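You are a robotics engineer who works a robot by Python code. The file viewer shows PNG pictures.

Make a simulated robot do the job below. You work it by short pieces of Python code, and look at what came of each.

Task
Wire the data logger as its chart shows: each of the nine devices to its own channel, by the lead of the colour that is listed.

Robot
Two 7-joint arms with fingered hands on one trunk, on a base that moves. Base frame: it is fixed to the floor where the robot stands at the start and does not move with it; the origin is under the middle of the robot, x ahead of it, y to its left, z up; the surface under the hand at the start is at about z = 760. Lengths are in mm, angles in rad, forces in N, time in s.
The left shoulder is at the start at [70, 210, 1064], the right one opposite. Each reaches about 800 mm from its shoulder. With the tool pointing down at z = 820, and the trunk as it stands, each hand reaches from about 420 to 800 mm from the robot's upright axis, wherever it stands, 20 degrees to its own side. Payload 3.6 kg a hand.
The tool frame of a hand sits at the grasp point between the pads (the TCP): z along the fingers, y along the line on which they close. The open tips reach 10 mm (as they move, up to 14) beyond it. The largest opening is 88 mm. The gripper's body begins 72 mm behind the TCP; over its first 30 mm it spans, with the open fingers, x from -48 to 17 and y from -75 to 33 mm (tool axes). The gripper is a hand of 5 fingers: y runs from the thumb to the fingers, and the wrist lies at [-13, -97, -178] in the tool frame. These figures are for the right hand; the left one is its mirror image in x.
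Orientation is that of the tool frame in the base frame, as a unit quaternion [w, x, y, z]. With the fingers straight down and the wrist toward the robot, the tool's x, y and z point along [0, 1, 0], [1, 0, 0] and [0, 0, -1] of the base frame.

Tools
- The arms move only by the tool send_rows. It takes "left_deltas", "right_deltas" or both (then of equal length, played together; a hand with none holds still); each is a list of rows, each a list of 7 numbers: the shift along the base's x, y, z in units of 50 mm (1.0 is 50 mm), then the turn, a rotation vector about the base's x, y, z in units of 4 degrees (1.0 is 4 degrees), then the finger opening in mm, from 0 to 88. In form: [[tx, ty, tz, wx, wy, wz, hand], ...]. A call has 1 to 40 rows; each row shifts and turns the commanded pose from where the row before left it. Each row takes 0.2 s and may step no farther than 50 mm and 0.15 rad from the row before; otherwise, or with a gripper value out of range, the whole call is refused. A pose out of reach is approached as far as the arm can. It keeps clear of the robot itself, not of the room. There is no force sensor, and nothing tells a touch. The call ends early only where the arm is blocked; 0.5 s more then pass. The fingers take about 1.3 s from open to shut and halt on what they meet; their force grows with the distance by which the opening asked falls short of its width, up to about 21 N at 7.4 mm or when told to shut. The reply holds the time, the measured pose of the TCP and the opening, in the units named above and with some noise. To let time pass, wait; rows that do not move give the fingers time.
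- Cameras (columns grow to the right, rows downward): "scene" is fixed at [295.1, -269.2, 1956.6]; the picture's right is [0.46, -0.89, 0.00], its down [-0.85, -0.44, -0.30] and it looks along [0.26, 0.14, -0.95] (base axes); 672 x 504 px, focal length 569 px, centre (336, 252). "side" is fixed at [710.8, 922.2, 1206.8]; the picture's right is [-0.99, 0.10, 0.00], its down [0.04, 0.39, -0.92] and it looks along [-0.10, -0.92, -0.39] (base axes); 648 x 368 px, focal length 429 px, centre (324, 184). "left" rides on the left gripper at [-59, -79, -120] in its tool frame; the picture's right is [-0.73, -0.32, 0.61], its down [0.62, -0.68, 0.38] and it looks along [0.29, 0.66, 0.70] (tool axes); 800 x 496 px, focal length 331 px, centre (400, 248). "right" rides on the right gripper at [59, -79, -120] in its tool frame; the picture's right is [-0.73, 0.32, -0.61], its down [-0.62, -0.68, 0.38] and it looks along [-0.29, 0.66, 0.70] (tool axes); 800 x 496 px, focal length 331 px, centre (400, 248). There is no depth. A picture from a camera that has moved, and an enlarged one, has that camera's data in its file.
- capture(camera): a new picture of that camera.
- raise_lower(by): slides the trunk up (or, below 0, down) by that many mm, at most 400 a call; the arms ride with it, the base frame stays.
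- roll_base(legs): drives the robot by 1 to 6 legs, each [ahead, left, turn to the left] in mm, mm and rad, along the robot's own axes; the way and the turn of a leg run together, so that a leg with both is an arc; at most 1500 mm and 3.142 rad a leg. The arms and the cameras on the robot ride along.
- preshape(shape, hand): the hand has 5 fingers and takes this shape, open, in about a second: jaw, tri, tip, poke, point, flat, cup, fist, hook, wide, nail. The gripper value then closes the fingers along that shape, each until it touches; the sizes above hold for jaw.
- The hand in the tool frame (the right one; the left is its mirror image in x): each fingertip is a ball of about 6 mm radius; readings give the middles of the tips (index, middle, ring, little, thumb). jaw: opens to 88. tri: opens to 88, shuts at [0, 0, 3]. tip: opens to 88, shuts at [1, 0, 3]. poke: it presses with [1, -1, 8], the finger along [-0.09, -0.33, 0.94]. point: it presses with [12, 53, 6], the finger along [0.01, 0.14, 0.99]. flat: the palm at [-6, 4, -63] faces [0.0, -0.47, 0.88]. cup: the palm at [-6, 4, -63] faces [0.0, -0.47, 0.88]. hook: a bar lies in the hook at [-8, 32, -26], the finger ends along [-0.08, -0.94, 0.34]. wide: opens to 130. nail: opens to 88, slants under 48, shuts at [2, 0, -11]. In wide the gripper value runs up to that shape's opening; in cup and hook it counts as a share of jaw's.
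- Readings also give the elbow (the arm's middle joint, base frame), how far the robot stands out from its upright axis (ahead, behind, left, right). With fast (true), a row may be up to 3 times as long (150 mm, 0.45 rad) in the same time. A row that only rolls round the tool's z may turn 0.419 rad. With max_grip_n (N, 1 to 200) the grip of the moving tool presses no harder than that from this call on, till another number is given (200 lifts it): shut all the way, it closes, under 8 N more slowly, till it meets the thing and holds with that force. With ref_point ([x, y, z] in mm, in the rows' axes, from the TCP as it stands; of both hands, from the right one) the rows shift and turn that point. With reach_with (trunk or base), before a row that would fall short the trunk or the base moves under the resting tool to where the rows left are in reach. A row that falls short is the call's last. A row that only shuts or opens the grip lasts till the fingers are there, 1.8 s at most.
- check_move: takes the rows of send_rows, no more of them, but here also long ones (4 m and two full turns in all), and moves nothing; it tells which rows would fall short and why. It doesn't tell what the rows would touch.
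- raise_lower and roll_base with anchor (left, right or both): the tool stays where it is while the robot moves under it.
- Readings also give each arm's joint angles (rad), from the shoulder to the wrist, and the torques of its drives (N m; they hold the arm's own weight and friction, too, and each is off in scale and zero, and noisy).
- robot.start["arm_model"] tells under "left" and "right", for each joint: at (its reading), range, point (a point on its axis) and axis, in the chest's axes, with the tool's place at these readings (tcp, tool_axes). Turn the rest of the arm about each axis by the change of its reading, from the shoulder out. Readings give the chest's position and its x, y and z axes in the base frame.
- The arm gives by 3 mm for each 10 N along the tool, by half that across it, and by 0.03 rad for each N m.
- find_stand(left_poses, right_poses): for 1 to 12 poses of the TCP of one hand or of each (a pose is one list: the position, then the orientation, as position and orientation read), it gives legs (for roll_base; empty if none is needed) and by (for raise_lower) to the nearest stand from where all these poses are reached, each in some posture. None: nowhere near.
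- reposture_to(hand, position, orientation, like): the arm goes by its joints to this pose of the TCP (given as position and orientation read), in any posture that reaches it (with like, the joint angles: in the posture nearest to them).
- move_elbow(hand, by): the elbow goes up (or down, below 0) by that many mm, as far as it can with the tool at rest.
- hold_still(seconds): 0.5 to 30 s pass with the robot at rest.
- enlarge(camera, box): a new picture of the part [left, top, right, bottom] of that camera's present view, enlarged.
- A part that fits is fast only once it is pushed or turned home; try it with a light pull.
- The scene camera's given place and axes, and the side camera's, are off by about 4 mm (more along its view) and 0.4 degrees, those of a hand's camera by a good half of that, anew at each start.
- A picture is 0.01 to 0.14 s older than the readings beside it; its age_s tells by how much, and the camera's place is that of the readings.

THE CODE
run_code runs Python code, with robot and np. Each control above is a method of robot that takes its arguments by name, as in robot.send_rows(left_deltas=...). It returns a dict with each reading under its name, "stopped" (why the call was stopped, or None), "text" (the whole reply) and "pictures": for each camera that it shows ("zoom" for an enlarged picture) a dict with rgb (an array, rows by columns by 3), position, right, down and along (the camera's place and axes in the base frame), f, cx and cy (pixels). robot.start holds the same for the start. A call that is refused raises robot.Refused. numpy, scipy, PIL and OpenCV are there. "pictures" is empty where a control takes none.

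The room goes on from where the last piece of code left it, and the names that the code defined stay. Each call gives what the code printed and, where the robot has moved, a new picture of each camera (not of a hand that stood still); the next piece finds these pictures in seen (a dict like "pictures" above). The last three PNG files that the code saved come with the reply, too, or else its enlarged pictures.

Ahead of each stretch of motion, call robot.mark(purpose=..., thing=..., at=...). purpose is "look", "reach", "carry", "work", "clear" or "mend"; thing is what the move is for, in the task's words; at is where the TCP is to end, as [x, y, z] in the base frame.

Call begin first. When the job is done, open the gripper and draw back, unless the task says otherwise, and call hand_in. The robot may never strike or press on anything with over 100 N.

Request:
begin()

```text
The code runs in /workdir/runs/start0.
time: 0.0
left_position: [506.6, 257.1, 1102.4]
left_orientation: [0.0, 0.706, 0.708, 0.0]
left_gripper_width: 87.5
left_shape: jaw
left_fingertips: [[-4.8, 48.6, 2.5], [8.5, 50.0, 3.3], [23.0, 49.9, -0.2], [36.2, 48.3, -16.2], [0.1, -50.4, 0.9]]
left_joint angles: [-0.305, 2.316, 0.618, 1.866, 1.873, -1.031, 0.759]
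left_joint torques: [7.38, 4.11, 3.15, -4.02, -0.44, 0.53, -0.09]
left_elbow: [157.9, 421.3, 1268.2]
right_position: [522.1, -195.0, 1033.2]
right_orientation: [-0.002, 0.706, 0.708, -0.001]
right_gripper_width: 87.8
right_shape: jaw
right_fingertips: [[5.3, 48.8, 1.9], [-9.0, 49.6, 2.9], [-23.3, 50.0, -0.9], [-35.9, 48.8, -15.9], [0.8, -49.8, 0.6]]
right_joint angles: [2.009, 0.942, -1.63, 1.967, -1.775, 1.408, -2.098]
right_joint torques: [11.56, -1.59, 4.57, -1.08, -0.51, -0.31, 0.02]
right_elbow: [252.2, -443.4, 1148.9]
trunk travel left (down, up): [-600.0, 340.0]
robot x, y, heading: [1.6, -0.3, -0.002]
stands out: [585.0, 267.0, 503.0, 507.0]
chest position: [2.8, -0.2, 1067.7]
chest axes: [[1.0, 0.0, -0.0024], [0.0, 1.0, -0.0001], [0.0024, 0.0001, 1.0]]
at 0 s; pictures: scene, right, left, side
```

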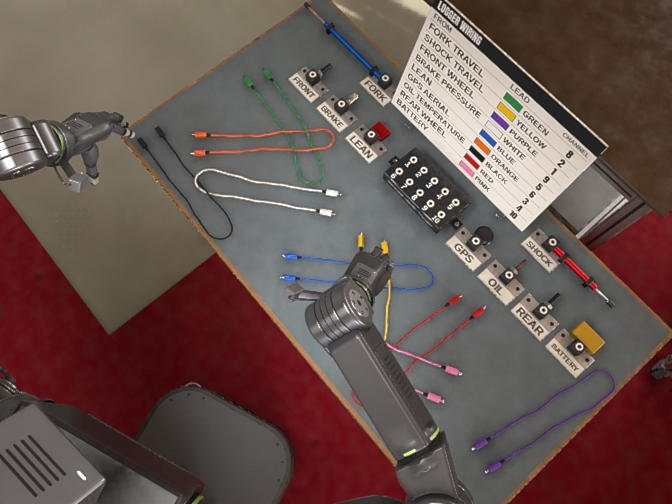

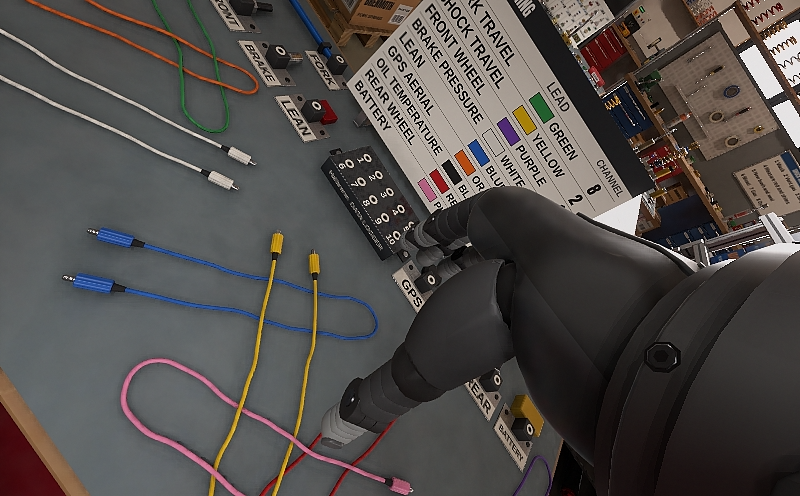

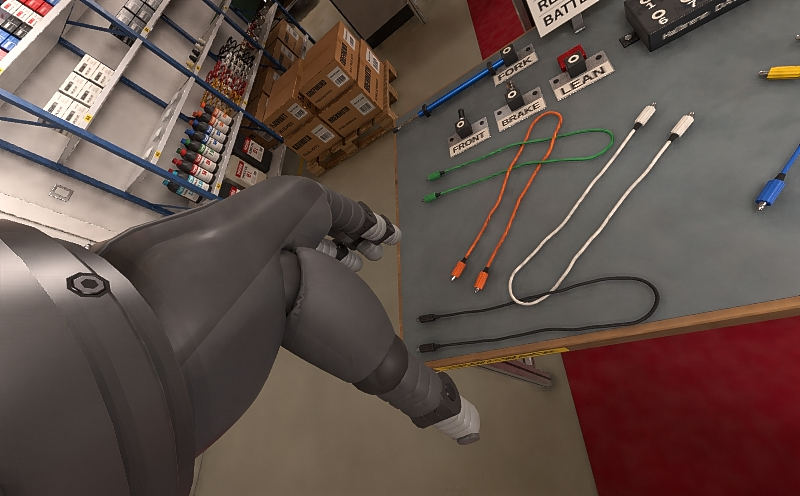

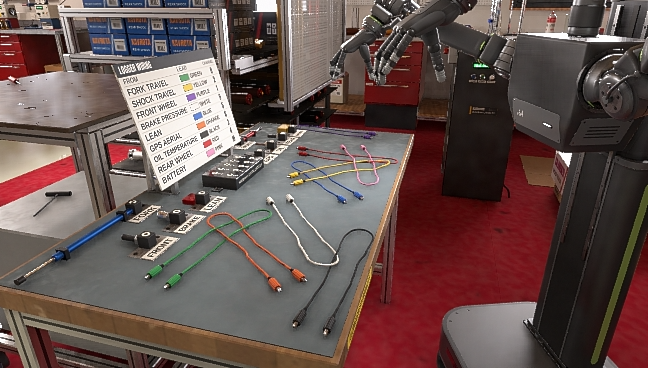

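```python
from PIL import Image
import json
print(robot.start.keys())
print(robot.start['arm_model'])
def sv(p,name): Image.fromarray(p['rgb']).save(name)
r=robot.enlarge(camera='scene',box=[390,0,620,235]); sv(r['pictures']['zoom'],'a.png'); print({k:v for k,v in r['pictures']['zoom'].items() if k!='rgb'}, r['pictures']['zoom']['rgb'].shape)
r=robot.enlarge(camera='scene',box=[370,135,490,245]); sv(r['pictures']['zoom'],'b.png')
r=robot.enlarge(camera='side',box=[105,45,265,205]); sv(r['pictures']['zoom'],'c.png')
```

```text
dict_keys(['stopped', 'text', 'time', 'left_position', 'left_orientation', 'left_gripper_width', 'left_shape', 'left_fingertips', 'left_joint angles', 'left_joint torques', 'left_elbow', 'right_position', 'right_orientation', 'right_gripper_width', 'right_shape', 'right_fingertips', 'right_joint angles', 'right_joint torques', 'right_elbow', 'trunk travel left (down, up)', 'robot x, y, heading', 'stands out', 'chest position', 'chest axes', 'pictures', 'arm_model'])
{'left': {'at': [-0.30578, 2.31658, 0.6182, 1.86558, 1.87204, -1.03132, 0.75852], 'range': [[-1.15192, 2.96706], [-0.40143, 2.56563], [-2.56563, 2.56563], [0.03491, 2.51327], [-2.86234, 2.86234], [-1.41372, 1.41372], [-3.00197, 3.00197]], 'point': [[67.4, 142.3, -3.7], [67.4, 210.2, -3.7], [86.1, 277.8, 55.9], [155.9, 424.1, 199.7], [244.4, 386.3, 216.1], [404.2, 269.5, 209.8], [437.5, 269.5, 166.0]], 'axis': [[0.0, -1.0, -0.0001], [0.9544, 0.0, -0.2986], [-0.2026, -0.7345, -0.6476], [0.3743, 0.553, -0.7444], [-0.807, 0.5897, 0.0323], [-0.5473, -0.7262, -0.416], [-0.6049, -0.0003, 0.7963]], 'slides': [False, False, False, False, False, False, False], 'tcp': [501.8, 257.0, 32.3], 'tool_axes': [[-0.0006, 1.0, 0.0], [1.0, 0.0006, 0.0039], [0.0039, 0.0, -1.0]]}, 'right': {'at': [2.008, 0.94283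, -1.63014, 1.96699, -1.775, 1.40778, -2.09806], 'range': [[-1.15192, 2.96706], [-0.40143, 2.56563], [-2.56563, 2.56563], [0.03491, 2.51327], [-2.86234, 2.86234], [-1.41372, 1.41372], [-3.00197, 3.00197]], 'point': [[67.4, -142.4, -3.7], [67.4, -210.4, -3.7], [116.3, -284.8, 19.3], [252.5, -441.5, 81.4], [321.2, -377.2, 107.4], [418.7, -208.2, 141.3], [452.0, -208.2, 97.5]], 'axis': [[0.0, -1.0, -0.0001], [0.4257, 0.0001, -0.9049], [0.5316, -0.8093, 0.25], [-0.3815, 0.0348, 0.9237], [0.4926, 0.8532, 0.1713], [-0.6886, 0.5025, -0.5228], [0.605, 0.0007, -0.7962]], 'slides': [False, False, False, False, False, False, False], 'tcp': [516.3, -195.5, -36.1], 'tool_axes': [[-0.0011, 1.0, 0.0001], [1.0, 0.0011, 0.004], [0.004, 0.0001, -1.0]]}}
{'position': array([ 295.1, -269.2, 1956.6]), 'right': array([ 0.4636, -0.8861,  0.    ]), 'down': array([-0.846 , -0.4426, -0.2972]), 'along': array([ 0.2633,  0.1377, -0.9548]), 'f': 1220.4, 'cx': -26.5, 'cy': 540.5, 'age_s': 0.039} (504, 672, 3)
at 0 s; pictures: a.png, b.png, c.png
```

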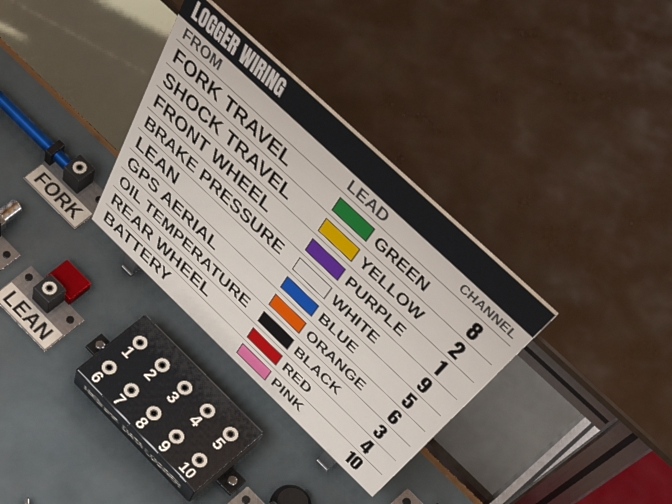

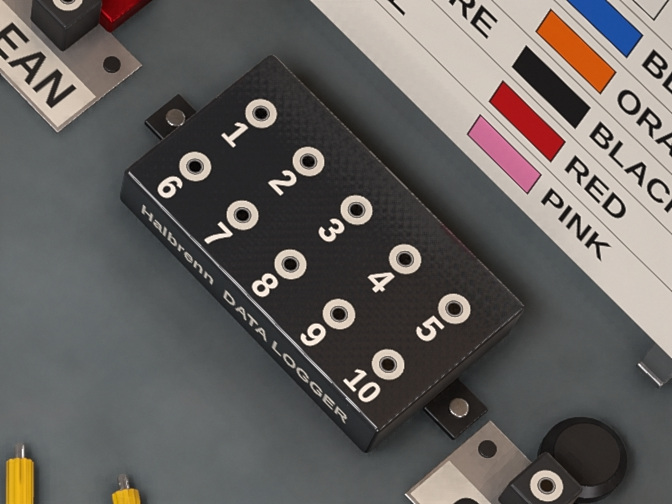

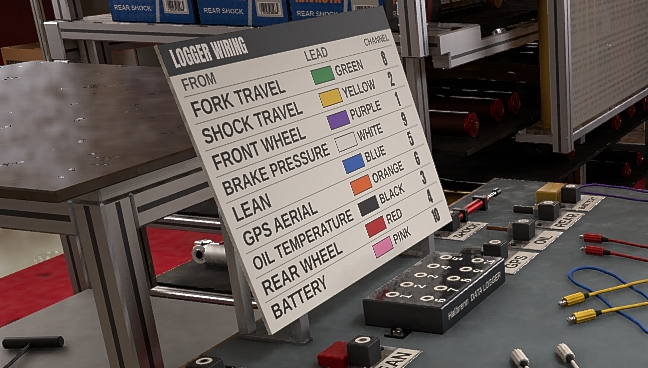

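```python
Z={}
def zoom(cam,box,name):
    r=robot.enlarge(camera=cam,box=box); p=r['pictures']['zoom']; Z[name]=p; sv(p,name+'.png'); return p
zoom('scene',[270,170,382,254],'a')
zoom('side',[255,260,363,340],'b')
zoom('right',[50,205,180,315],'c')
```

```text
at 0 s; pictures: a.png, b.png, c.png
```

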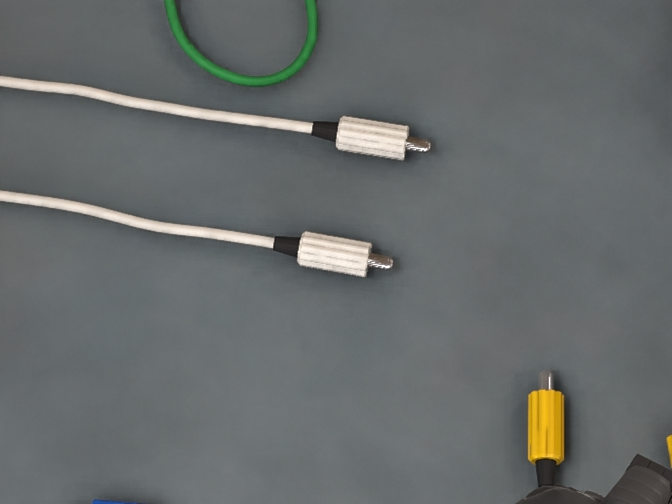

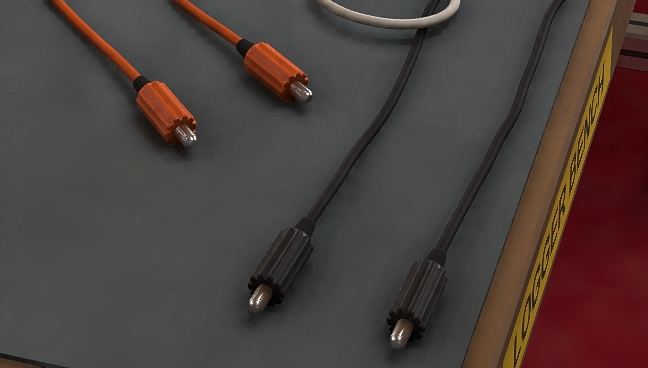

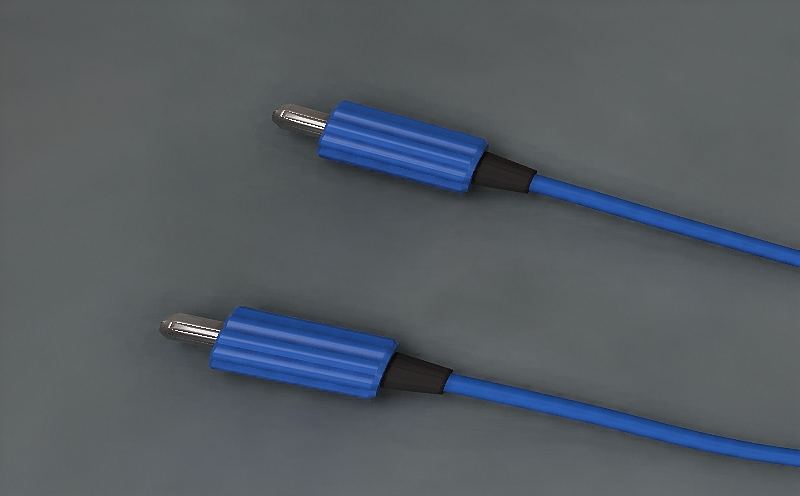

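```python
import cv2
from scipy.spatial.transform import Rotation as Rot
A=np.array
def ray(p,u,v):
    d=A(p['along'])+A(p['right'])*(u-p['cx'])/p['f']+A(p['down'])*(v-p['cy'])/p['f']
    return A(p['position'],float),d/np.linalg.norm(d)
def onz(p,u,v,z):
    o,d=ray(p,u,v); return o+d*(z-o[2])/d[2]
def proj(p,X):
    X=A(X,float)-A(p['position']); w=X@A(p['along'])
    return np.stack([p['cx']+p['f']*(X@A(p['right']))/w,p['cy']+p['f']*(X@A(p['down']))/w],-1)
def tri(*obs):
    M=np.zeros((3,3));b=np.zeros(3);rs=[]
    for p,u,v in obs:
        o,d=ray(p,u,v);P=np.eye(3)-np.outer(d,d);M+=P;b+=P@o;rs.append((o,P))
    X=np.linalg.solve(M,b);return X,[round(float(np.linalg.norm(P@(X-o))),2) for o,P in rs]
def ortho(ps,x0,x1,y0,y1,z,s):
    # rows: x from x1 (top) to x0 ; cols: y from y1 (left) to y0
    xs=x1-np.arange(int((x1-x0)*s))/s; ys=y1-np.arange(int((y1-y0)*s))/s
    X=np.stack([*np.meshgrid(xs,ys,indexing='ij'),np.full((len(xs),len(ys)),z)],-1)
    out=np.zeros((len(xs),len(ys),3),np.uint8)
    for p in ps:
        uv=proj(p,X).astype(np.float32);h,w=p['rgb'].shape[:2]
        m=(uv[...,0]>=0)&(uv[...,0]<=w-1)&(uv[...,1]>=0)&(uv[...,1]<=h-1)
        im=cv2.remap(p['rgb'],uv[...,0],uv[...,1],cv2.INTER_LINEAR);out[m]=im[m]
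    return out
def grid(im,x0,x1,y0,y1,s,step=100):
    im=im.copy()
    for x in range(int(np.ceil(x0/step))*step,int(x1),step):
        r=int((x1-x)*s);cv2.line(im,(0,r),(im.shape[1],r),(255,255,255),1);cv2.putText(im,str(x),(2,r-2),0,0.45,(255,255,0),1)
    for y in range(int(np.ceil(y0/step))*step,int(y1),step):
        c=int((y1-y)*s);cv2.line(im,(c,0),(c,im.shape[0]),(255,255,255),1);cv2.putText(im,str(y),(c+2,12),0,0.45,(255,255,0),1)
    return im
def tiles(cam='scene',x0=112,x1=672,y0=0,y1=504,w=224,h=168):
    ps=[]
    for yy in np.arange(y0,y1,h-4):
        for xx in np.arange(x0,x1,w-4):
            xx=min(xx,672-w);yy=min(yy,504-h)
            ps.append(robot.enlarge(camera=cam,box=[int(xx),int(yy),int(xx+w),int(yy+h)])['pictures']['zoom'])
    return ps
T0=tiles()
im=ortho(T0,300,1100,-1000,500,760,1.2)
Image.fromarray(grid(im,300,1100,-1000,500,1.2)).save('map.png')
```

```text
at 0 s; pictures: map.png
```

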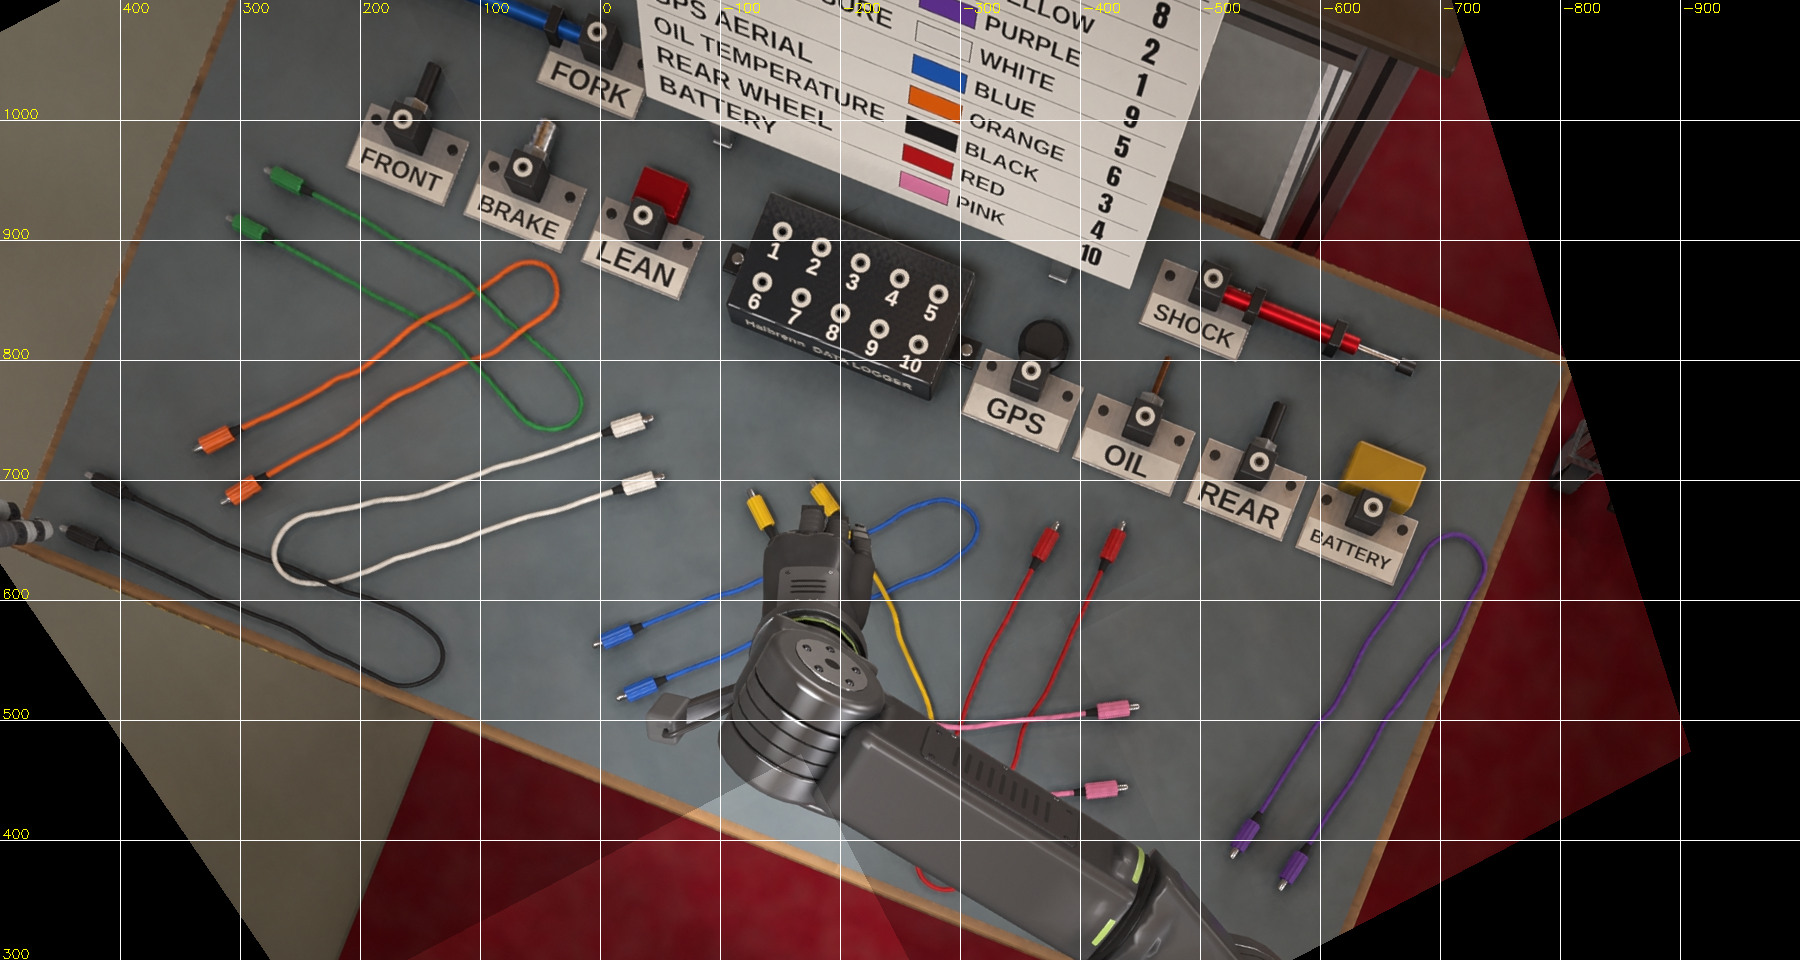

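```python
zoom('right',[310,135,443,260],'a')
zoom('side',[120,185,228,262],'b')
zoom('side',[275,120,405,215],'c')
```

```text
at 0 s; pictures: a.png, b.png, c.png
```

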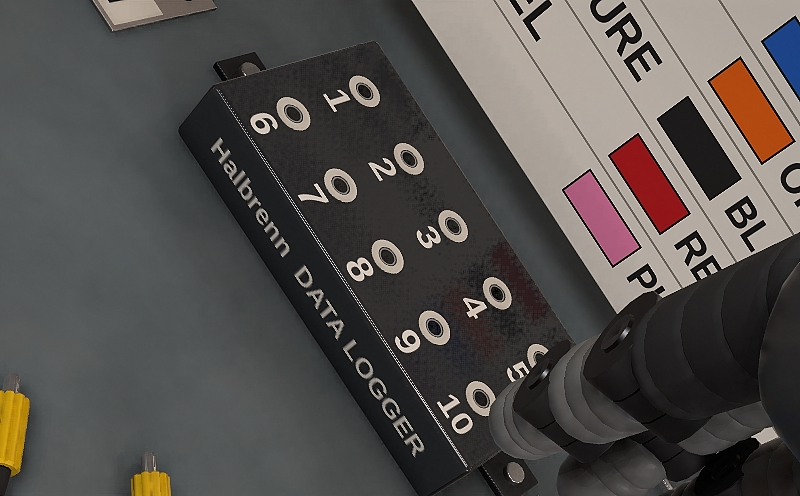

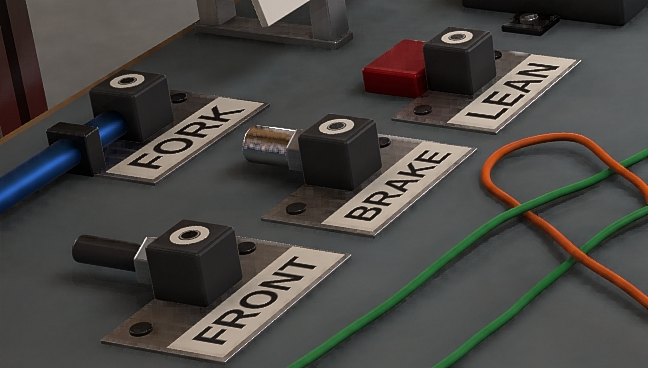

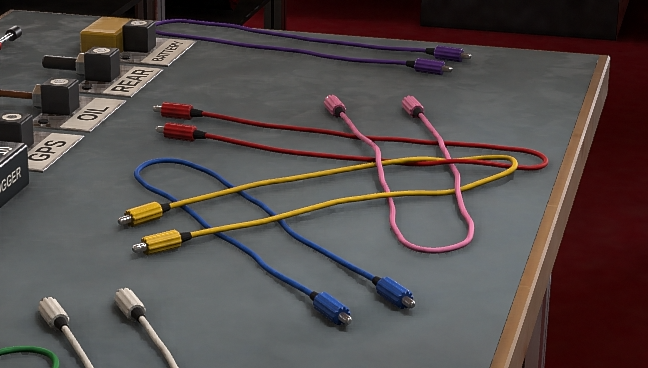

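```python
zoom('left',[485,100,625,190],'a')
zoom('right',[110,265,420,496],'b')
zoom('side',[325,135,405,190],'c')
```

```text
at 0 s; pictures: a.png, b.png, c.png
```

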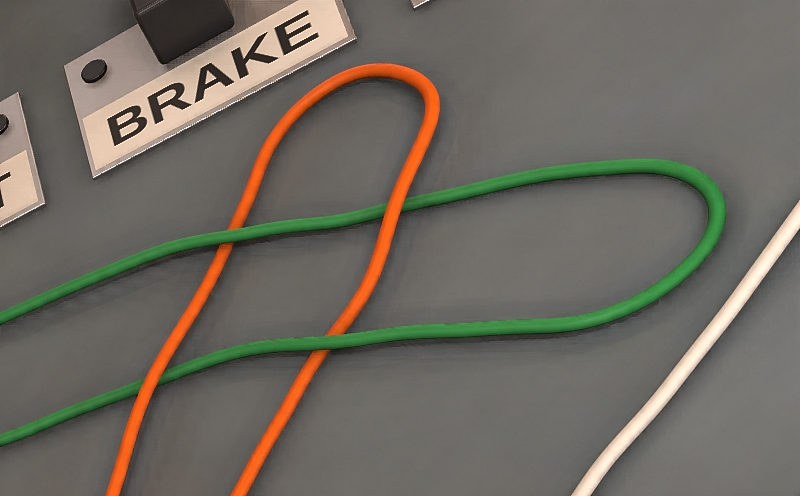

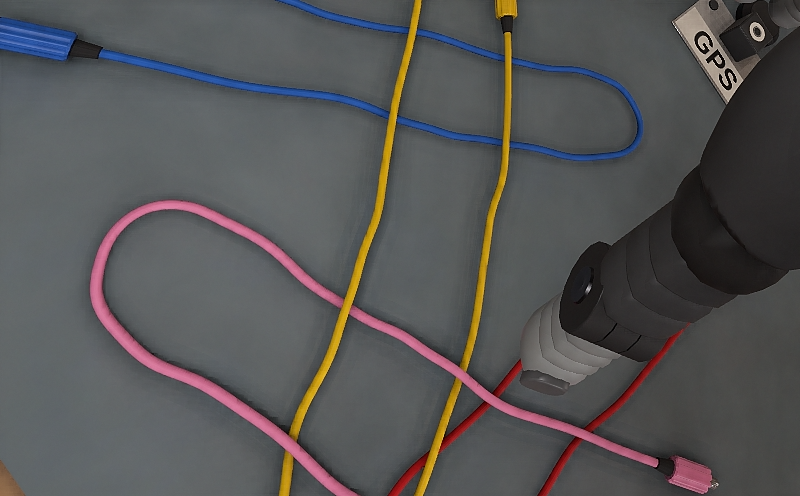

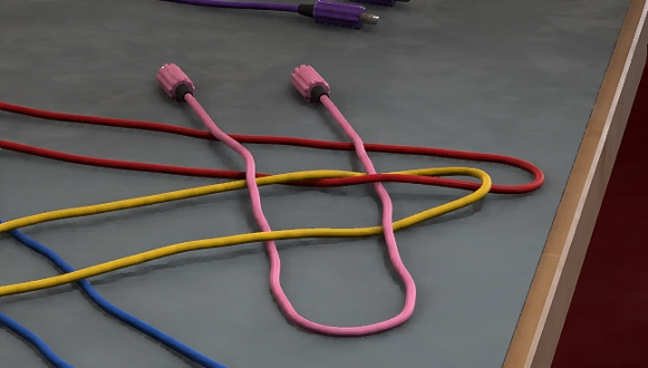

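```python
zoom('side',[315,0,475,100],'a')
zoom('scene',[0,95,150,205],'b')
zoom('left',[490,255,600,325],'c')
```

```text
at 0 s; pictures: a.png, b.png, c.png
```

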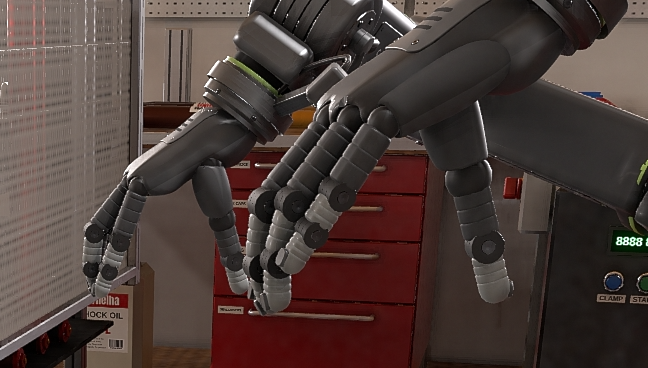

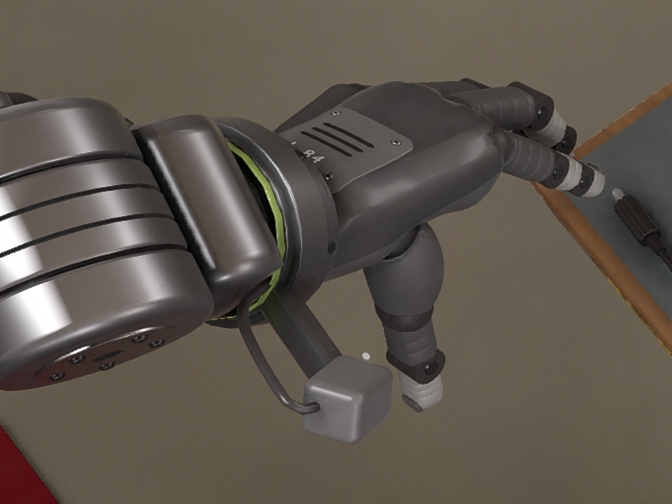

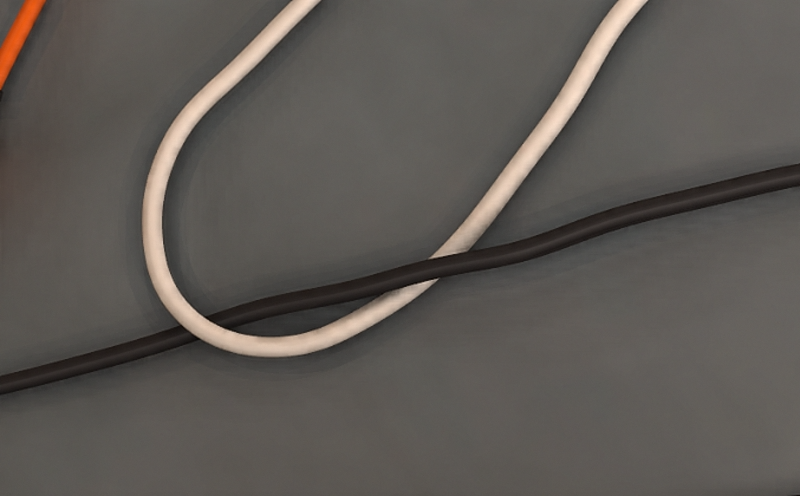

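```python
import time
robot.mark(purpose='reach',thing='plug of a lead',at=[522,-195,1033])
r=robot.preshape(shape='tip',hand='right'); print(r['text'])
```

```text
time: 0.9
left_position: [506.7, 257.5, 1102.4]
left_orientation: [0.0, 0.706, 0.708, 0.0]
left_gripper_width: 87.5
left_shape: jaw
left_fingertips: [[-4.8, 48.6, 2.5], [8.5, 50.0, 3.3], [23.0, 49.9, -0.2], [36.2, 48.3, -16.2], [0.1, -50.4, 0.9]]
left_joint angles: [-0.307, 2.316, 0.618, 1.864, 1.873, -1.031, 0.756]
left_joint torques: [6.63, 4.11, 3.16, -4.21, -0.4, 0.42, -0.14]
left_elbow: [157.9, 421.3, 1268.2]
right_position: [522.0, -194.8, 1033.5]
right_orientation: [-0.002, 0.707, 0.707, -0.001]
right_gripper_width: 87.9
right_shape: tip
right_fingertips: [[0.1, 49.5, 1.6], [-7.5, -2.6, -35.9], [-21.9, -5.3, -42.3], [-30.2, -6.1, -47.1], [0.8, -49.8, 0.6]]
right_joint angles: [2.009, 0.942, -1.63, 1.965, -1.773, 1.408, -2.098]
right_joint torques: [11.58, -1.69, 4.48, -1.17, -0.46, -0.29, -0.05]
right_elbow: [252.2, -443.4, 1148.9]
trunk travel left (down, up): [-600.0, 340.0]
robot x, y, heading: [1.6, -0.3, -0.002]
stands out: [578.0, 267.0, 503.0, 507.0]
chest position: [2.7, -0.2, 1067.7]
chest axes: [[1.0, 0.0, -0.0024], [0.0, 1.0, -0.0001], [0.0024, 0.0001, 1.0]]
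at 1 s; pictures: scene, side
```

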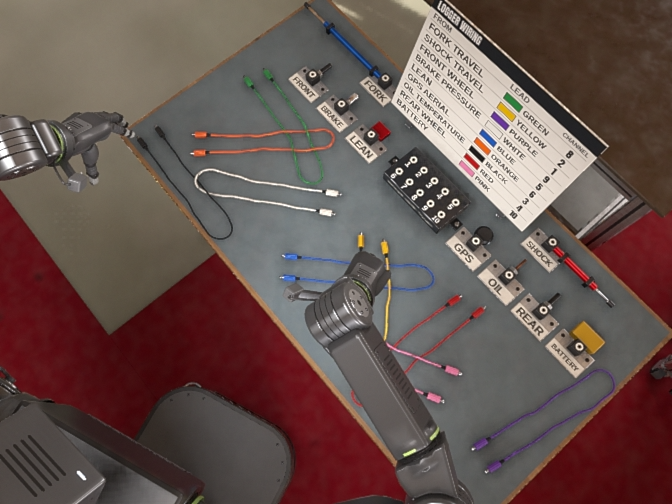

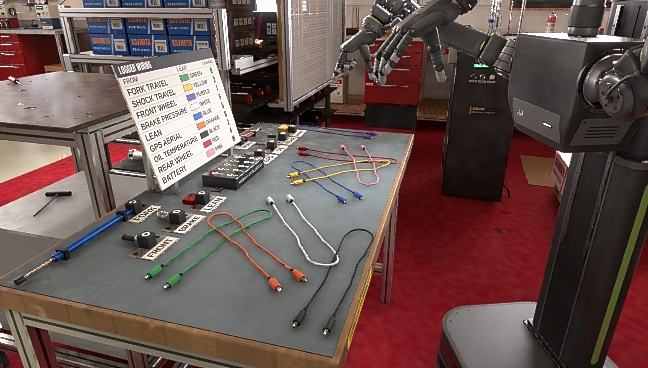

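```python
S0=dict(robot.start['pictures'])
zoom('side',[322,20,402,85],'a')
zoom('scene',[275,235,405,335],'b')
p=robot.capture(camera='right')['pictures']['right']; Z['c']=p; sv(p,'c.png')
for k in 'abc': print({kk:v for kk,v in Z[k].items() if kk!='rgb'})
```

```text
{'position': array([ 710.8,  922.2, 1206.8]), 'right': array([-0.9946,  0.1034,  0.    ]), 'down': array([ 0.0405,  0.3892, -0.9203]), 'along': array([-0.0952, -0.9153, -0.3913]), 'f': 2430.2, 'cx': 108.9, 'cy': 928.5, 'age_s': 0.081}
{'position': array([ 295.1, -269.2, 1956.6]), 'right': array([ 0.4636, -0.8861,  0.    ]), 'down': array([-0.846 , -0.4426, -0.2972]), 'along': array([ 0.2633,  0.1377, -0.9548]), 'f': 2868.0, 'cx': 315.8, 'cy': 85.7, 'age_s': 0.071}
{'position': array([ 442.8, -136.8, 1153.6]), 'right': array([ 0.3239, -0.7265,  0.6062]), 'down': array([-0.6819, -0.6233, -0.3826]), 'along': array([ 0.6557, -0.2895, -0.6972]), 'f': 331.3, 'cx': 400.0, 'cy': 248.0, 'age_s': 0.042}
at 1 s; pictures: a.png, b.png, c.png
```

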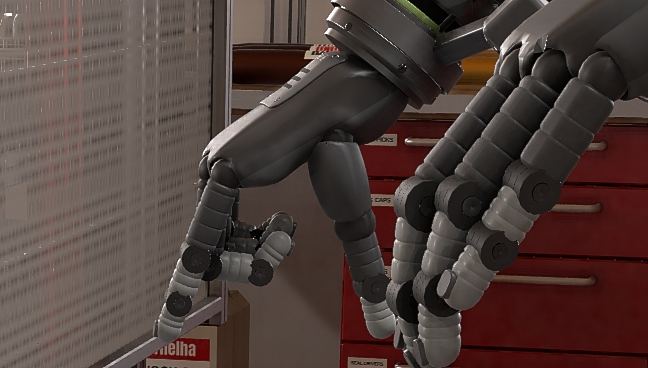

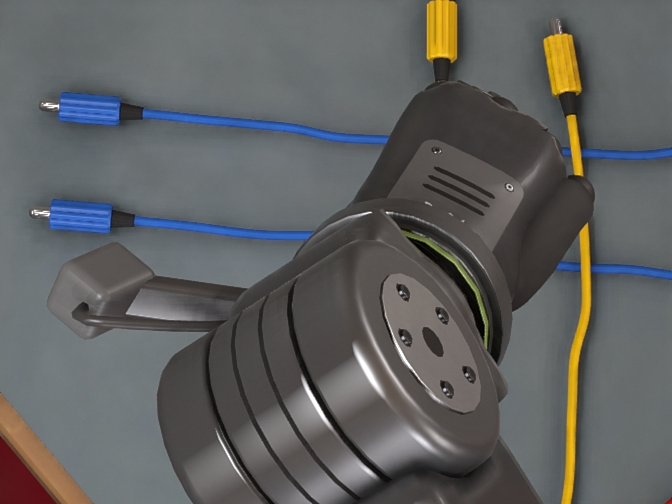

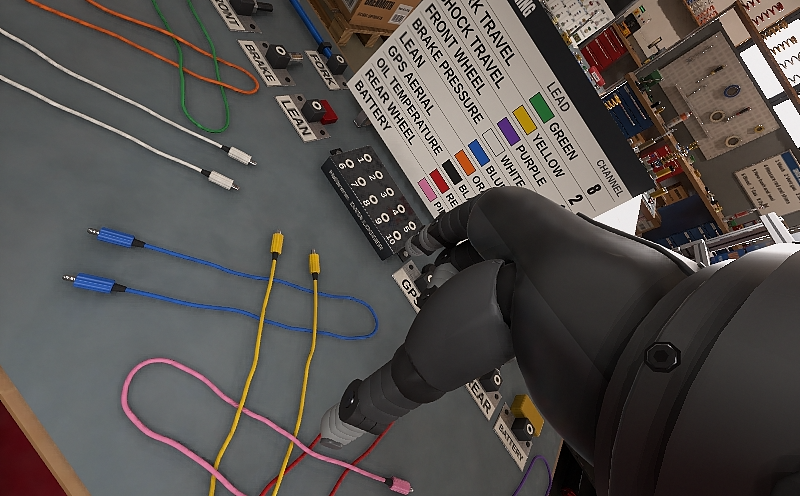

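```python
from scipy.optimize import least_squares
from scipy import ndimage as ndi
sc=S0['scene']
mp={'1':(782,231),'2':(821,247),'3':(860,263),'4':(899,278),'5':(938,294),'6':(762,282),'7':(801,297),'8':(840,313),'9':(879,329),'10':(918,344),
'FRONT':(402,119),'BRAKE':(522,167),'LEAN':(643,215),'FORK':(597,31),'GPS':(1031,370),'OIL':(1145,416),'REAR':(1259,462),'BATTERY':(1373,508),'SHOCK':(1213,278)}
SK={}
for k,(c,r_) in mp.items():
    X=A([1100-r_/1.2,500-c/1.2,760]); u,v=proj(sc,X); SK[k]=onz(sc,u,v,790)
def patch(p,C,R=14,s=10,ex=A([1.,0,0]),ey=A([0,1.,0])):
    g=(np.arange(2*R*s+1)-R*s)/s
    X=A(C)+(-g[:,None,None])*ex+(-g[None,:,None])*ey
    uv=proj(p,X).astype(np.float32)
    return cv2.remap(p['rgb'],uv[...,0],uv[...,1],cv2.INTER_LINEAR)
def zoom_at(cam,base,X,half=None):
    u,v=proj(base,X);h,w=base['rgb'].shape[:2]
    bw,bh=(w/6,h/6) if half is None else (2*half,2*half*h/w)
    l=int(round(min(max(u-bw/2,0),w-bw)));t=int(round(min(max(v-bh/2,0),h-bh)))
    return robot.enlarge(camera=cam,box=[l,t,min(w,l+int(np.ceil(bw))),min(h,t+int(np.ceil(bh)))])['pictures']['zoom']
cur={c:robot.capture(camera=c)['pictures'][c] for c in ['scene','side','left','right']}
ZS={}
rows=[]
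for cam in cur:
    row=[]
    for k in SK:
        u,v=proj(cur[cam],SK[k]);h,w=cur[cam]['rgb'].shape[:2]
        if 5<u<w-5 and 5<v<h-5:
            ZS[cam,k]=zoom_at(cam,cur[cam],SK[k]); row.append(patch(ZS[cam,k],SK[k],R=30,s=1.5 if False else 2)[:120,:120])
        else: row.append(np.zeros((120,120,3),np.uint8))
    rows.append(np.hstack(row[:10]));rows.append(np.hstack(row[10:]+[np.zeros((120,120,3),np.uint8)]))
Image.fromarray(np.vstack(rows)).save('a.png')
```

```text
at 1 s; pictures: a.png
```

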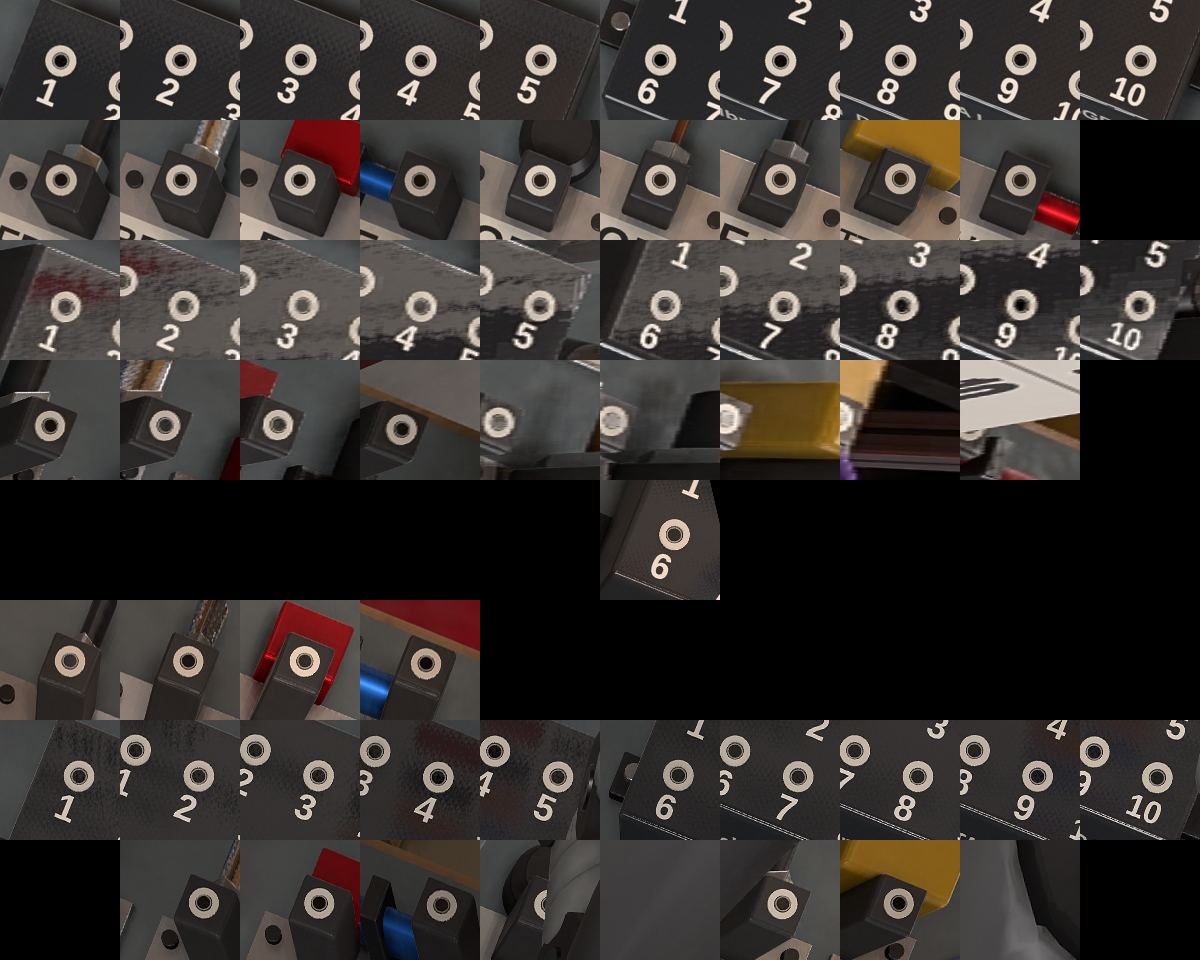

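```python
def ringfit(p,C,search=6,R0=7.5):
    s=8;R=search+11
    im=patch(p,C,R=R,s=s).astype(np.float32).min(2)
    g=(np.arange(2*10*s+1)-10*s)/s; rr=np.hypot(*np.meshgrid(g,g))
    t=((rr>4.3)&(rr<R0-0.3)).astype(np.float32); t=t/t.sum(); o=(((rr>R0+.4)&(rr<R0+1.6))|(rr<3)).astype(np.float32); t-=o/o.sum()
    m=cv2.matchTemplate(im,t,cv2.TM_CCORR); j=np.unravel_index(m.argmax(),m.shape)
    c=A([j[0]+10*s,j[1]+10*s],float)
    ims=ndi.gaussian_filter(im,1.0)
    for it in range(2):
        th=np.linspace(0,2*np.pi,120,endpoint=False); rs=np.arange(R0-1.5,R0+1.5,0.04)*s
        P=ndi.map_coordinates(ims,[c[0]+np.cos(th)[:,None]*rs,c[1]+np.sin(th)[:,None]*rs],order=1)
        D=-ndi.gaussian_filter1d(P,2,axis=1,order=1); i=D.argmax(1); w=D.max(1)
        ok=(w>0.45*np.percentile(w,75))&(i>2)&(i<len(rs)-3)
        pts=np.stack([c[0]+np.cos(th)*rs[i],c[1]+np.sin(th)*rs[i]],1)[ok]
        f=least_squares(lambda q:np.hypot(*(pts-q[:2]).T)-q[2],[*c,R0*s],loss='cauchy',f_scale=0.8)
        c=f.x[:2]
    X=A(C)+A([-(c[0]-R*s)/s,-(c[1]-R*s)/s,0])
    return X,f.x[2]/s,np.median(np.abs(f.fun))/s,ok.mean()
OBS=[]
def nrm(p,X):
    d=A(X)-p['position']; return A([d@p['right'],d@p['down']])/(d@p['along'])
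def camR(p):
    M=np.stack([p['right'],p['down'],p['along']],1); u,_,vt=np.linalg.svd(M); return u@vt
bad={('side','SHOCK'),('side','BATTERY'),('side','REAR'),('right','FRONT'),('right','GPS'),('right','OIL'),('right','SHOCK')}
for (cam,k),p in ZS.items():
    if (cam,k) in bad: continue
    C=SK[k].copy()
    if cam=='side' and k in('GPS','OIL'): C+=A([0,18,0])
    if cam in('left','right'): C+=A([2,-8,0])
    X,rad,res,fr=ringfit(p,C,search=7)
    print(cam,k,np.round(X-SK[k],2),round(rad,2),round(res,3),round(fr,2))
    OBS.append(dict(cam=cam,k=k,n=nrm(p,X),pos=A(p['position']),R=camR(p),ep=0))
```

```text
scene 1 [-0.22 -0.16  0.  ] 7.75 0.037 1.0
scene 2 [ 0.09 -0.2   0.  ] 7.74 0.026 1.0
scene 3 [ 0.39 -0.22  0.  ] 7.76 0.036 1.0
scene 4 [-0.11 -0.24  0.  ] 7.74 0.025 1.0
scene 5 [ 0.2  -0.27  0.  ] 7.76 0.032 1.0
scene 6 [ 0.27 -0.04  0.  ] 7.76 0.035 1.0
scene 7 [-0.24 -0.09  0.  ] 7.76 0.039 1.0
scene 8 [ 0.08 -0.13  0.  ] 7.75 0.029 1.0
scene 9 [ 0.4  -0.16  0.  ] 7.75 0.029 1.0
scene 10 [-0.11 -0.18  0.  ] 7.74 0.023 1.0
scene FRONT [ 0.21 -0.4   0.  ] 7.74 0.055 1.0
scene BRAKE [ 0.18 -0.5   0.  ] 7.72 0.041 1.0
scene LEAN [0.15 0.28 0.  ] 7.72 0.04 1.0
scene FORK [-0.22  0.19  0.  ] 7.69 0.045 1.0
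scene GPS [-0.12  0.06  0.  ] 7.69 0.033 1.0
scene OIL [ 0.17 -0.    0.  ] 7.68 0.038 1.0
scene REAR [ 0.5 -0.   0. ] 7.67 0.013 1.0
scene BATTERY [0.82 0.04 0.  ] 7.66 0.021 1.0
scene SHOCK [-0.07 -0.03  0.  ] 7.68 0.038 1.0
side 1 [-3.16 -2.62  0.  ] 7.64 0.102 0.96
side 2 [-2.86 -1.8   0.  ] 7.67 0.11 0.9
side 3 [-2.48 -1.33  0.  ] 7.61 0.099 0.89
side 4 [-3.05 -0.5   0.  ] 7.65 0.123 0.98
side 5 [-2.77  0.21  0.  ] 7.65 0.136 0.93
side 6 [-2.42 -2.5   0.  ] 7.58 0.103 0.99
side 7 [-2.93 -1.96  0.  ] 7.62 0.115 0.88
side 8 [-2.59 -1.16  0.  ] 7.71 0.12 0.88
side 9 [-2.18 -0.52  0.  ] 7.64 0.109 0.84
side 10 [-2.63  0.15  0.  ] 7.59 0.123 0.92
side FRONT [-2.71  5.25  0.  ] 7.56 0.075 1.0
side BRAKE [-2.53  7.76  0.  ] 7.57 0.086 0.99
side LEAN [3.47 1.38 0.  ] 7.97 0.541 0.36
side FORK [-4.53  9.44  0.  ] 7.6 0.1 0.98
side GPS [-1.07 20.97  0.  ] 7.51 0.123 0.85
side OIL [-0.22 24.2   0.  ] 7.52 0.181 0.93
left 6 [ 2.91 -6.99  0.  ] 7.68 0.039 1.0
left FRONT [-0.37 -4.8   0.  ] 7.64 0.071 1.0
left BRAKE [-0.44 -3.92  0.  ] 7.62 0.061 1.0
left LEAN [-0.45 -2.14  0.  ] 7.59 0.051 1.0
left FORK [-1.63 -2.77  0.  ] 7.62 0.057 1.0
right 1 [ 2.17 -9.27  0.  ] 7.7 0.057 1.0
right 2 [ 2.23 -9.18  0.  ] 7.7 0.058 1.0
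right 3 [ 2.36 -9.03  0.  ] 7.7 0.058 1.0
right 4 [ 1.64 -8.92  0.  ] 7.69 0.053 1.0
right 5 [ 1.77 -8.75  0.  ] 7.69 0.057 1.0
right 6 [ 2.6  -8.95  0.  ] 7.71 0.044 1.0
right 7 [ 1.92 -8.85  0.  ] 7.69 0.036 1.0
right 8 [ 2.03 -8.72  0.  ] 7.68 0.04 1.0
right 9 [ 2.15 -8.58  0.  ] 7.68 0.042 1.0
right 10 [ 1.42 -8.44  0.  ] 7.68 0.04 1.0
right BRAKE [ -1.22 -11.67   0.  ] 7.6 0.046 1.0
right LEAN [-1.44 -9.41  0.  ] 7.58 0.06 1.0
right FORK [ -2.53 -10.67   0.  ] 7.59 0.066 0.99
right REAR [-1.81 -0.99  0.  ] 7.54 0.056 1.0
right BATTERY [-1.52  0.86  0.  ] 7.54 0.054 1.0
at 1 s; pictures: none, as the robot has not moved
```

```python
OBS=[o for o in OBS if not(o['cam']=='side' and o['k']=='LEAN')]
CAMS=['scene','side','left','right']; DEV=['FRONT','BRAKE','LEAN','FORK','GPS','OIL','REAR','BATTERY','SHOCK']
CAL={c:np.zeros(6) for c in CAMS}
EXTRA={}
def socks(q):
    cx,cy,z,yaw,pu,pv,zd=q[:7]; U=A([np.cos(yaw),np.sin(yaw),0]);V=A([-np.sin(yaw),np.cos(yaw),0]);S={}
    for i in range(10): S[str(i+1)]=A([cx,cy,z])+U*pu*(0.5 if i<5 else -0.5)+V*pv*(2-i%5)
    for j,k in enumerate(DEV): S[k]=A([q[7+2*j],q[8+2*j],zd])
    return S
q0=np.r_[840,-200,790,-0.38,45,34,786,np.concatenate([SK[k][:2] for k in DEV])]
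def BA(verbose=True):
    global SK,q0
    eps=sorted({(o['cam'],o['ep']) for o in OBS if o['cam'] in('left','right')}); ei={e:i for i,e in enumerate(eps)}
    ex=sorted(EXTRA)
    def unpack(x):
        cal={c:x[6*i:6*i+6] for i,c in enumerate(CAMS)}; S=socks(x[24:49])
        for i,k in enumerate(ex): S[k]=x[49+3*i:52+3*i]
        return cal,S,x[49+3*len(ex):].reshape(-1,6)
    def res(x):
        cal,S,E=unpack(x); r=[]; Rc={}
        for o in OBS:
            key=(o['cam'],o['ep'])
            if key not in Rc:
                c=cal[o['cam']]+(E[ei[key]] if key in ei else 0); Rc[key]=(Rot.from_rotvec(c[3:]/1000).as_matrix(),c[:3])
            dR,t=Rc[key]
            d=dR.T@(o['R'].T@(S[o['k']]-o['pos'])-t)
            r.append((d[:2]/d[2]-o['n'])*d[2]/o.get('sig',0.1))
        pr=[cal[c]/(A([3,3,5,5,5,5]) if c in('scene','side') else A([1.6,1.6,2.5,3,3,3])) for c in CAMS]
        return np.concatenate(r+pr+[(E/A([.2,.2,.2,1.2,1.2,1.2])).ravel()])
    x0=np.r_[np.concatenate([CAL[c] for c in CAMS]),q0,np.concatenate([EXTRA[k] for k in ex]) if ex else [],np.zeros(6*len(eps))]
    f=least_squares(res,x0,loss='soft_l1',f_scale=2.0,x_scale='jac')
    cal,S,E=unpack(f.x); CAL.update(cal); q0=f.x[24:49]
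    for k in ex: EXTRA[k]=S.pop(k)
    SK=S
    sd=np.sqrt(np.diag(np.linalg.inv(f.jac.T@f.jac)))
    if verbose:
        for i,c in enumerate(CAMS): print(c,np.round(cal[c],2),np.round(sd[6*i:6*i+6],2))
        print('logger',np.round(q0[:7],3),np.round(sd[24:31],2))
        rr=f.fun[:2*len(OBS)].reshape(-1,2); print('rms',rr.std(),[(o['cam'],o['ep'],o['k'],np.round(x,1)) for o,x in zip(OBS,rr) if np.abs(x).max()>3.5])
    return f,E,eps
f,E,eps=BA()
for k in SK: print(k,np.round(SK[k],1))
def fix(p,cam):
    c=CAL[cam];R=camR(p);R2=R@Rot.from_rotvec(c[3:]/1000).as_matrix()
    q=dict(p);q.update(position=A(p['position'])+R@c[:3],right=R2[:,0],down=R2[:,1],along=R2[:,2],raw=p,cam=cam);return q
```

```text
scene [ 0.1   1.63  2.57 -0.21  5.14  1.01] [2.14 1.96 3.13 1.57 1.8  1.73]
side [-1.99  1.27 -1.36  4.34  0.03 -0.88] [2.05 1.91 3.42 0.58 1.71 1.02]
left [ 0.8   0.41  0.13  0.89  2.12 -0.95] [1.29 1.21 1.53 1.66 1.72 1.66]
right [ 0.69 -0.86 -2.26 -0.3  -1.93 -3.68] [1.22 1.27 1.62 1.54 1.59 1.64]
logger [ 8.45883e+02 -2.17098e+02  7.91905e+02 -3.82000e-01  4.40090e+01
  3.40190e+01  7.85602e+02] [2.17 1.68 2.02 0.   0.17 0.12 2.04]
rms 0.16731345009840073 []
1 [ 891.6 -162.1  791.9]
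2 [ 879.  -193.7  791.9]
3 [ 866.3 -225.3  791.9]
4 [ 853.6 -256.9  791.9]
5 [ 841.  -288.4  791.9]
6 [ 850.8 -145.8  791.9]
7 [ 838.1 -177.3  791.9]
8 [ 825.5 -208.9  791.9]
9 [ 812.8 -240.5  791.9]
10 [ 800.1 -272.   791.9]
FRONT [986.6 146.9 785.6]
BRAKE [947.4  49.4 785.6]
LEAN [908.3 -48.1 785.6]
FORK [1057.9  -11.1  785.6]
GPS [ 781.6 -363.8  785.6]
OIL [ 744.3 -456.7  785.6]
REAR [ 707.1 -549.5  785.6]
BATTERY [ 669.8 -642.4  785.6]
SHOCK [ 856.6 -512.5  785.6]
at 1 s; pictures: none, as the robot has not moved
```

```python
ZT=760.
def zc(cam,X,half=None):
    return fix(zoom_at(cam,cur[cam],X,half),cam)
def refresh(*cams):
    for c in cams or CAMS: cur[c]=robot.capture(camera=c)['pictures'][c]
pm={'green':[(288,180),(250,227)],'orange':[(217,438),(243,490)],'black':[(112,485),(86,537)],'white':[(628,424),(639,483)],'blue':[(618,636),(641,689)],'yellow':[(761,512),(824,497)],'red':[(1046,543),(1113,543)],'pink':[(1115,710),(1103,790)],'purple':[(1246,833),(1295,866)]}
scf=fix(sc,'scene')
PL={};ims=[]
for k,l in pm.items():
    for i,(c,r_) in enumerate(l):
        X=A([1100-r_/1.2,500-c/1.2,760]); u,v=proj(sc,X); X=onz(scf,u,v,767.3); PL[k,i]=X
        p=zc('scene',X); im=patch(p,X,R=30,s=4)[:240,:240].copy(); cv2.drawMarker(im,(120,120),(0,255,255),0,8); ims.append(im)
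Image.fromarray(np.vstack([np.hstack(ims[i:i+6]) for i in (0,6,12)])).save('a.png')
X=PL['blue',1]; p=zc('right',X); 
a=A([np.cos(1.9),np.sin(1.9),0]); vd=X-p['position']; e=np.cross(vd,a); e/=np.linalg.norm(e)
im=patch(p,X,R=30,s=15,ex=e,ey=a).copy()
for t in range(-30,31,5):
    cv2.line(im,(450+15*t,440),(450+15*t,460),(255,255,0),1);cv2.line(im,(440,450+15*t),(460,450+15*t),(255,255,0),1)
Image.fromarray(im[230:680]).save('b.png')
```

```text
at 1 s; pictures: a.png, b.png
```

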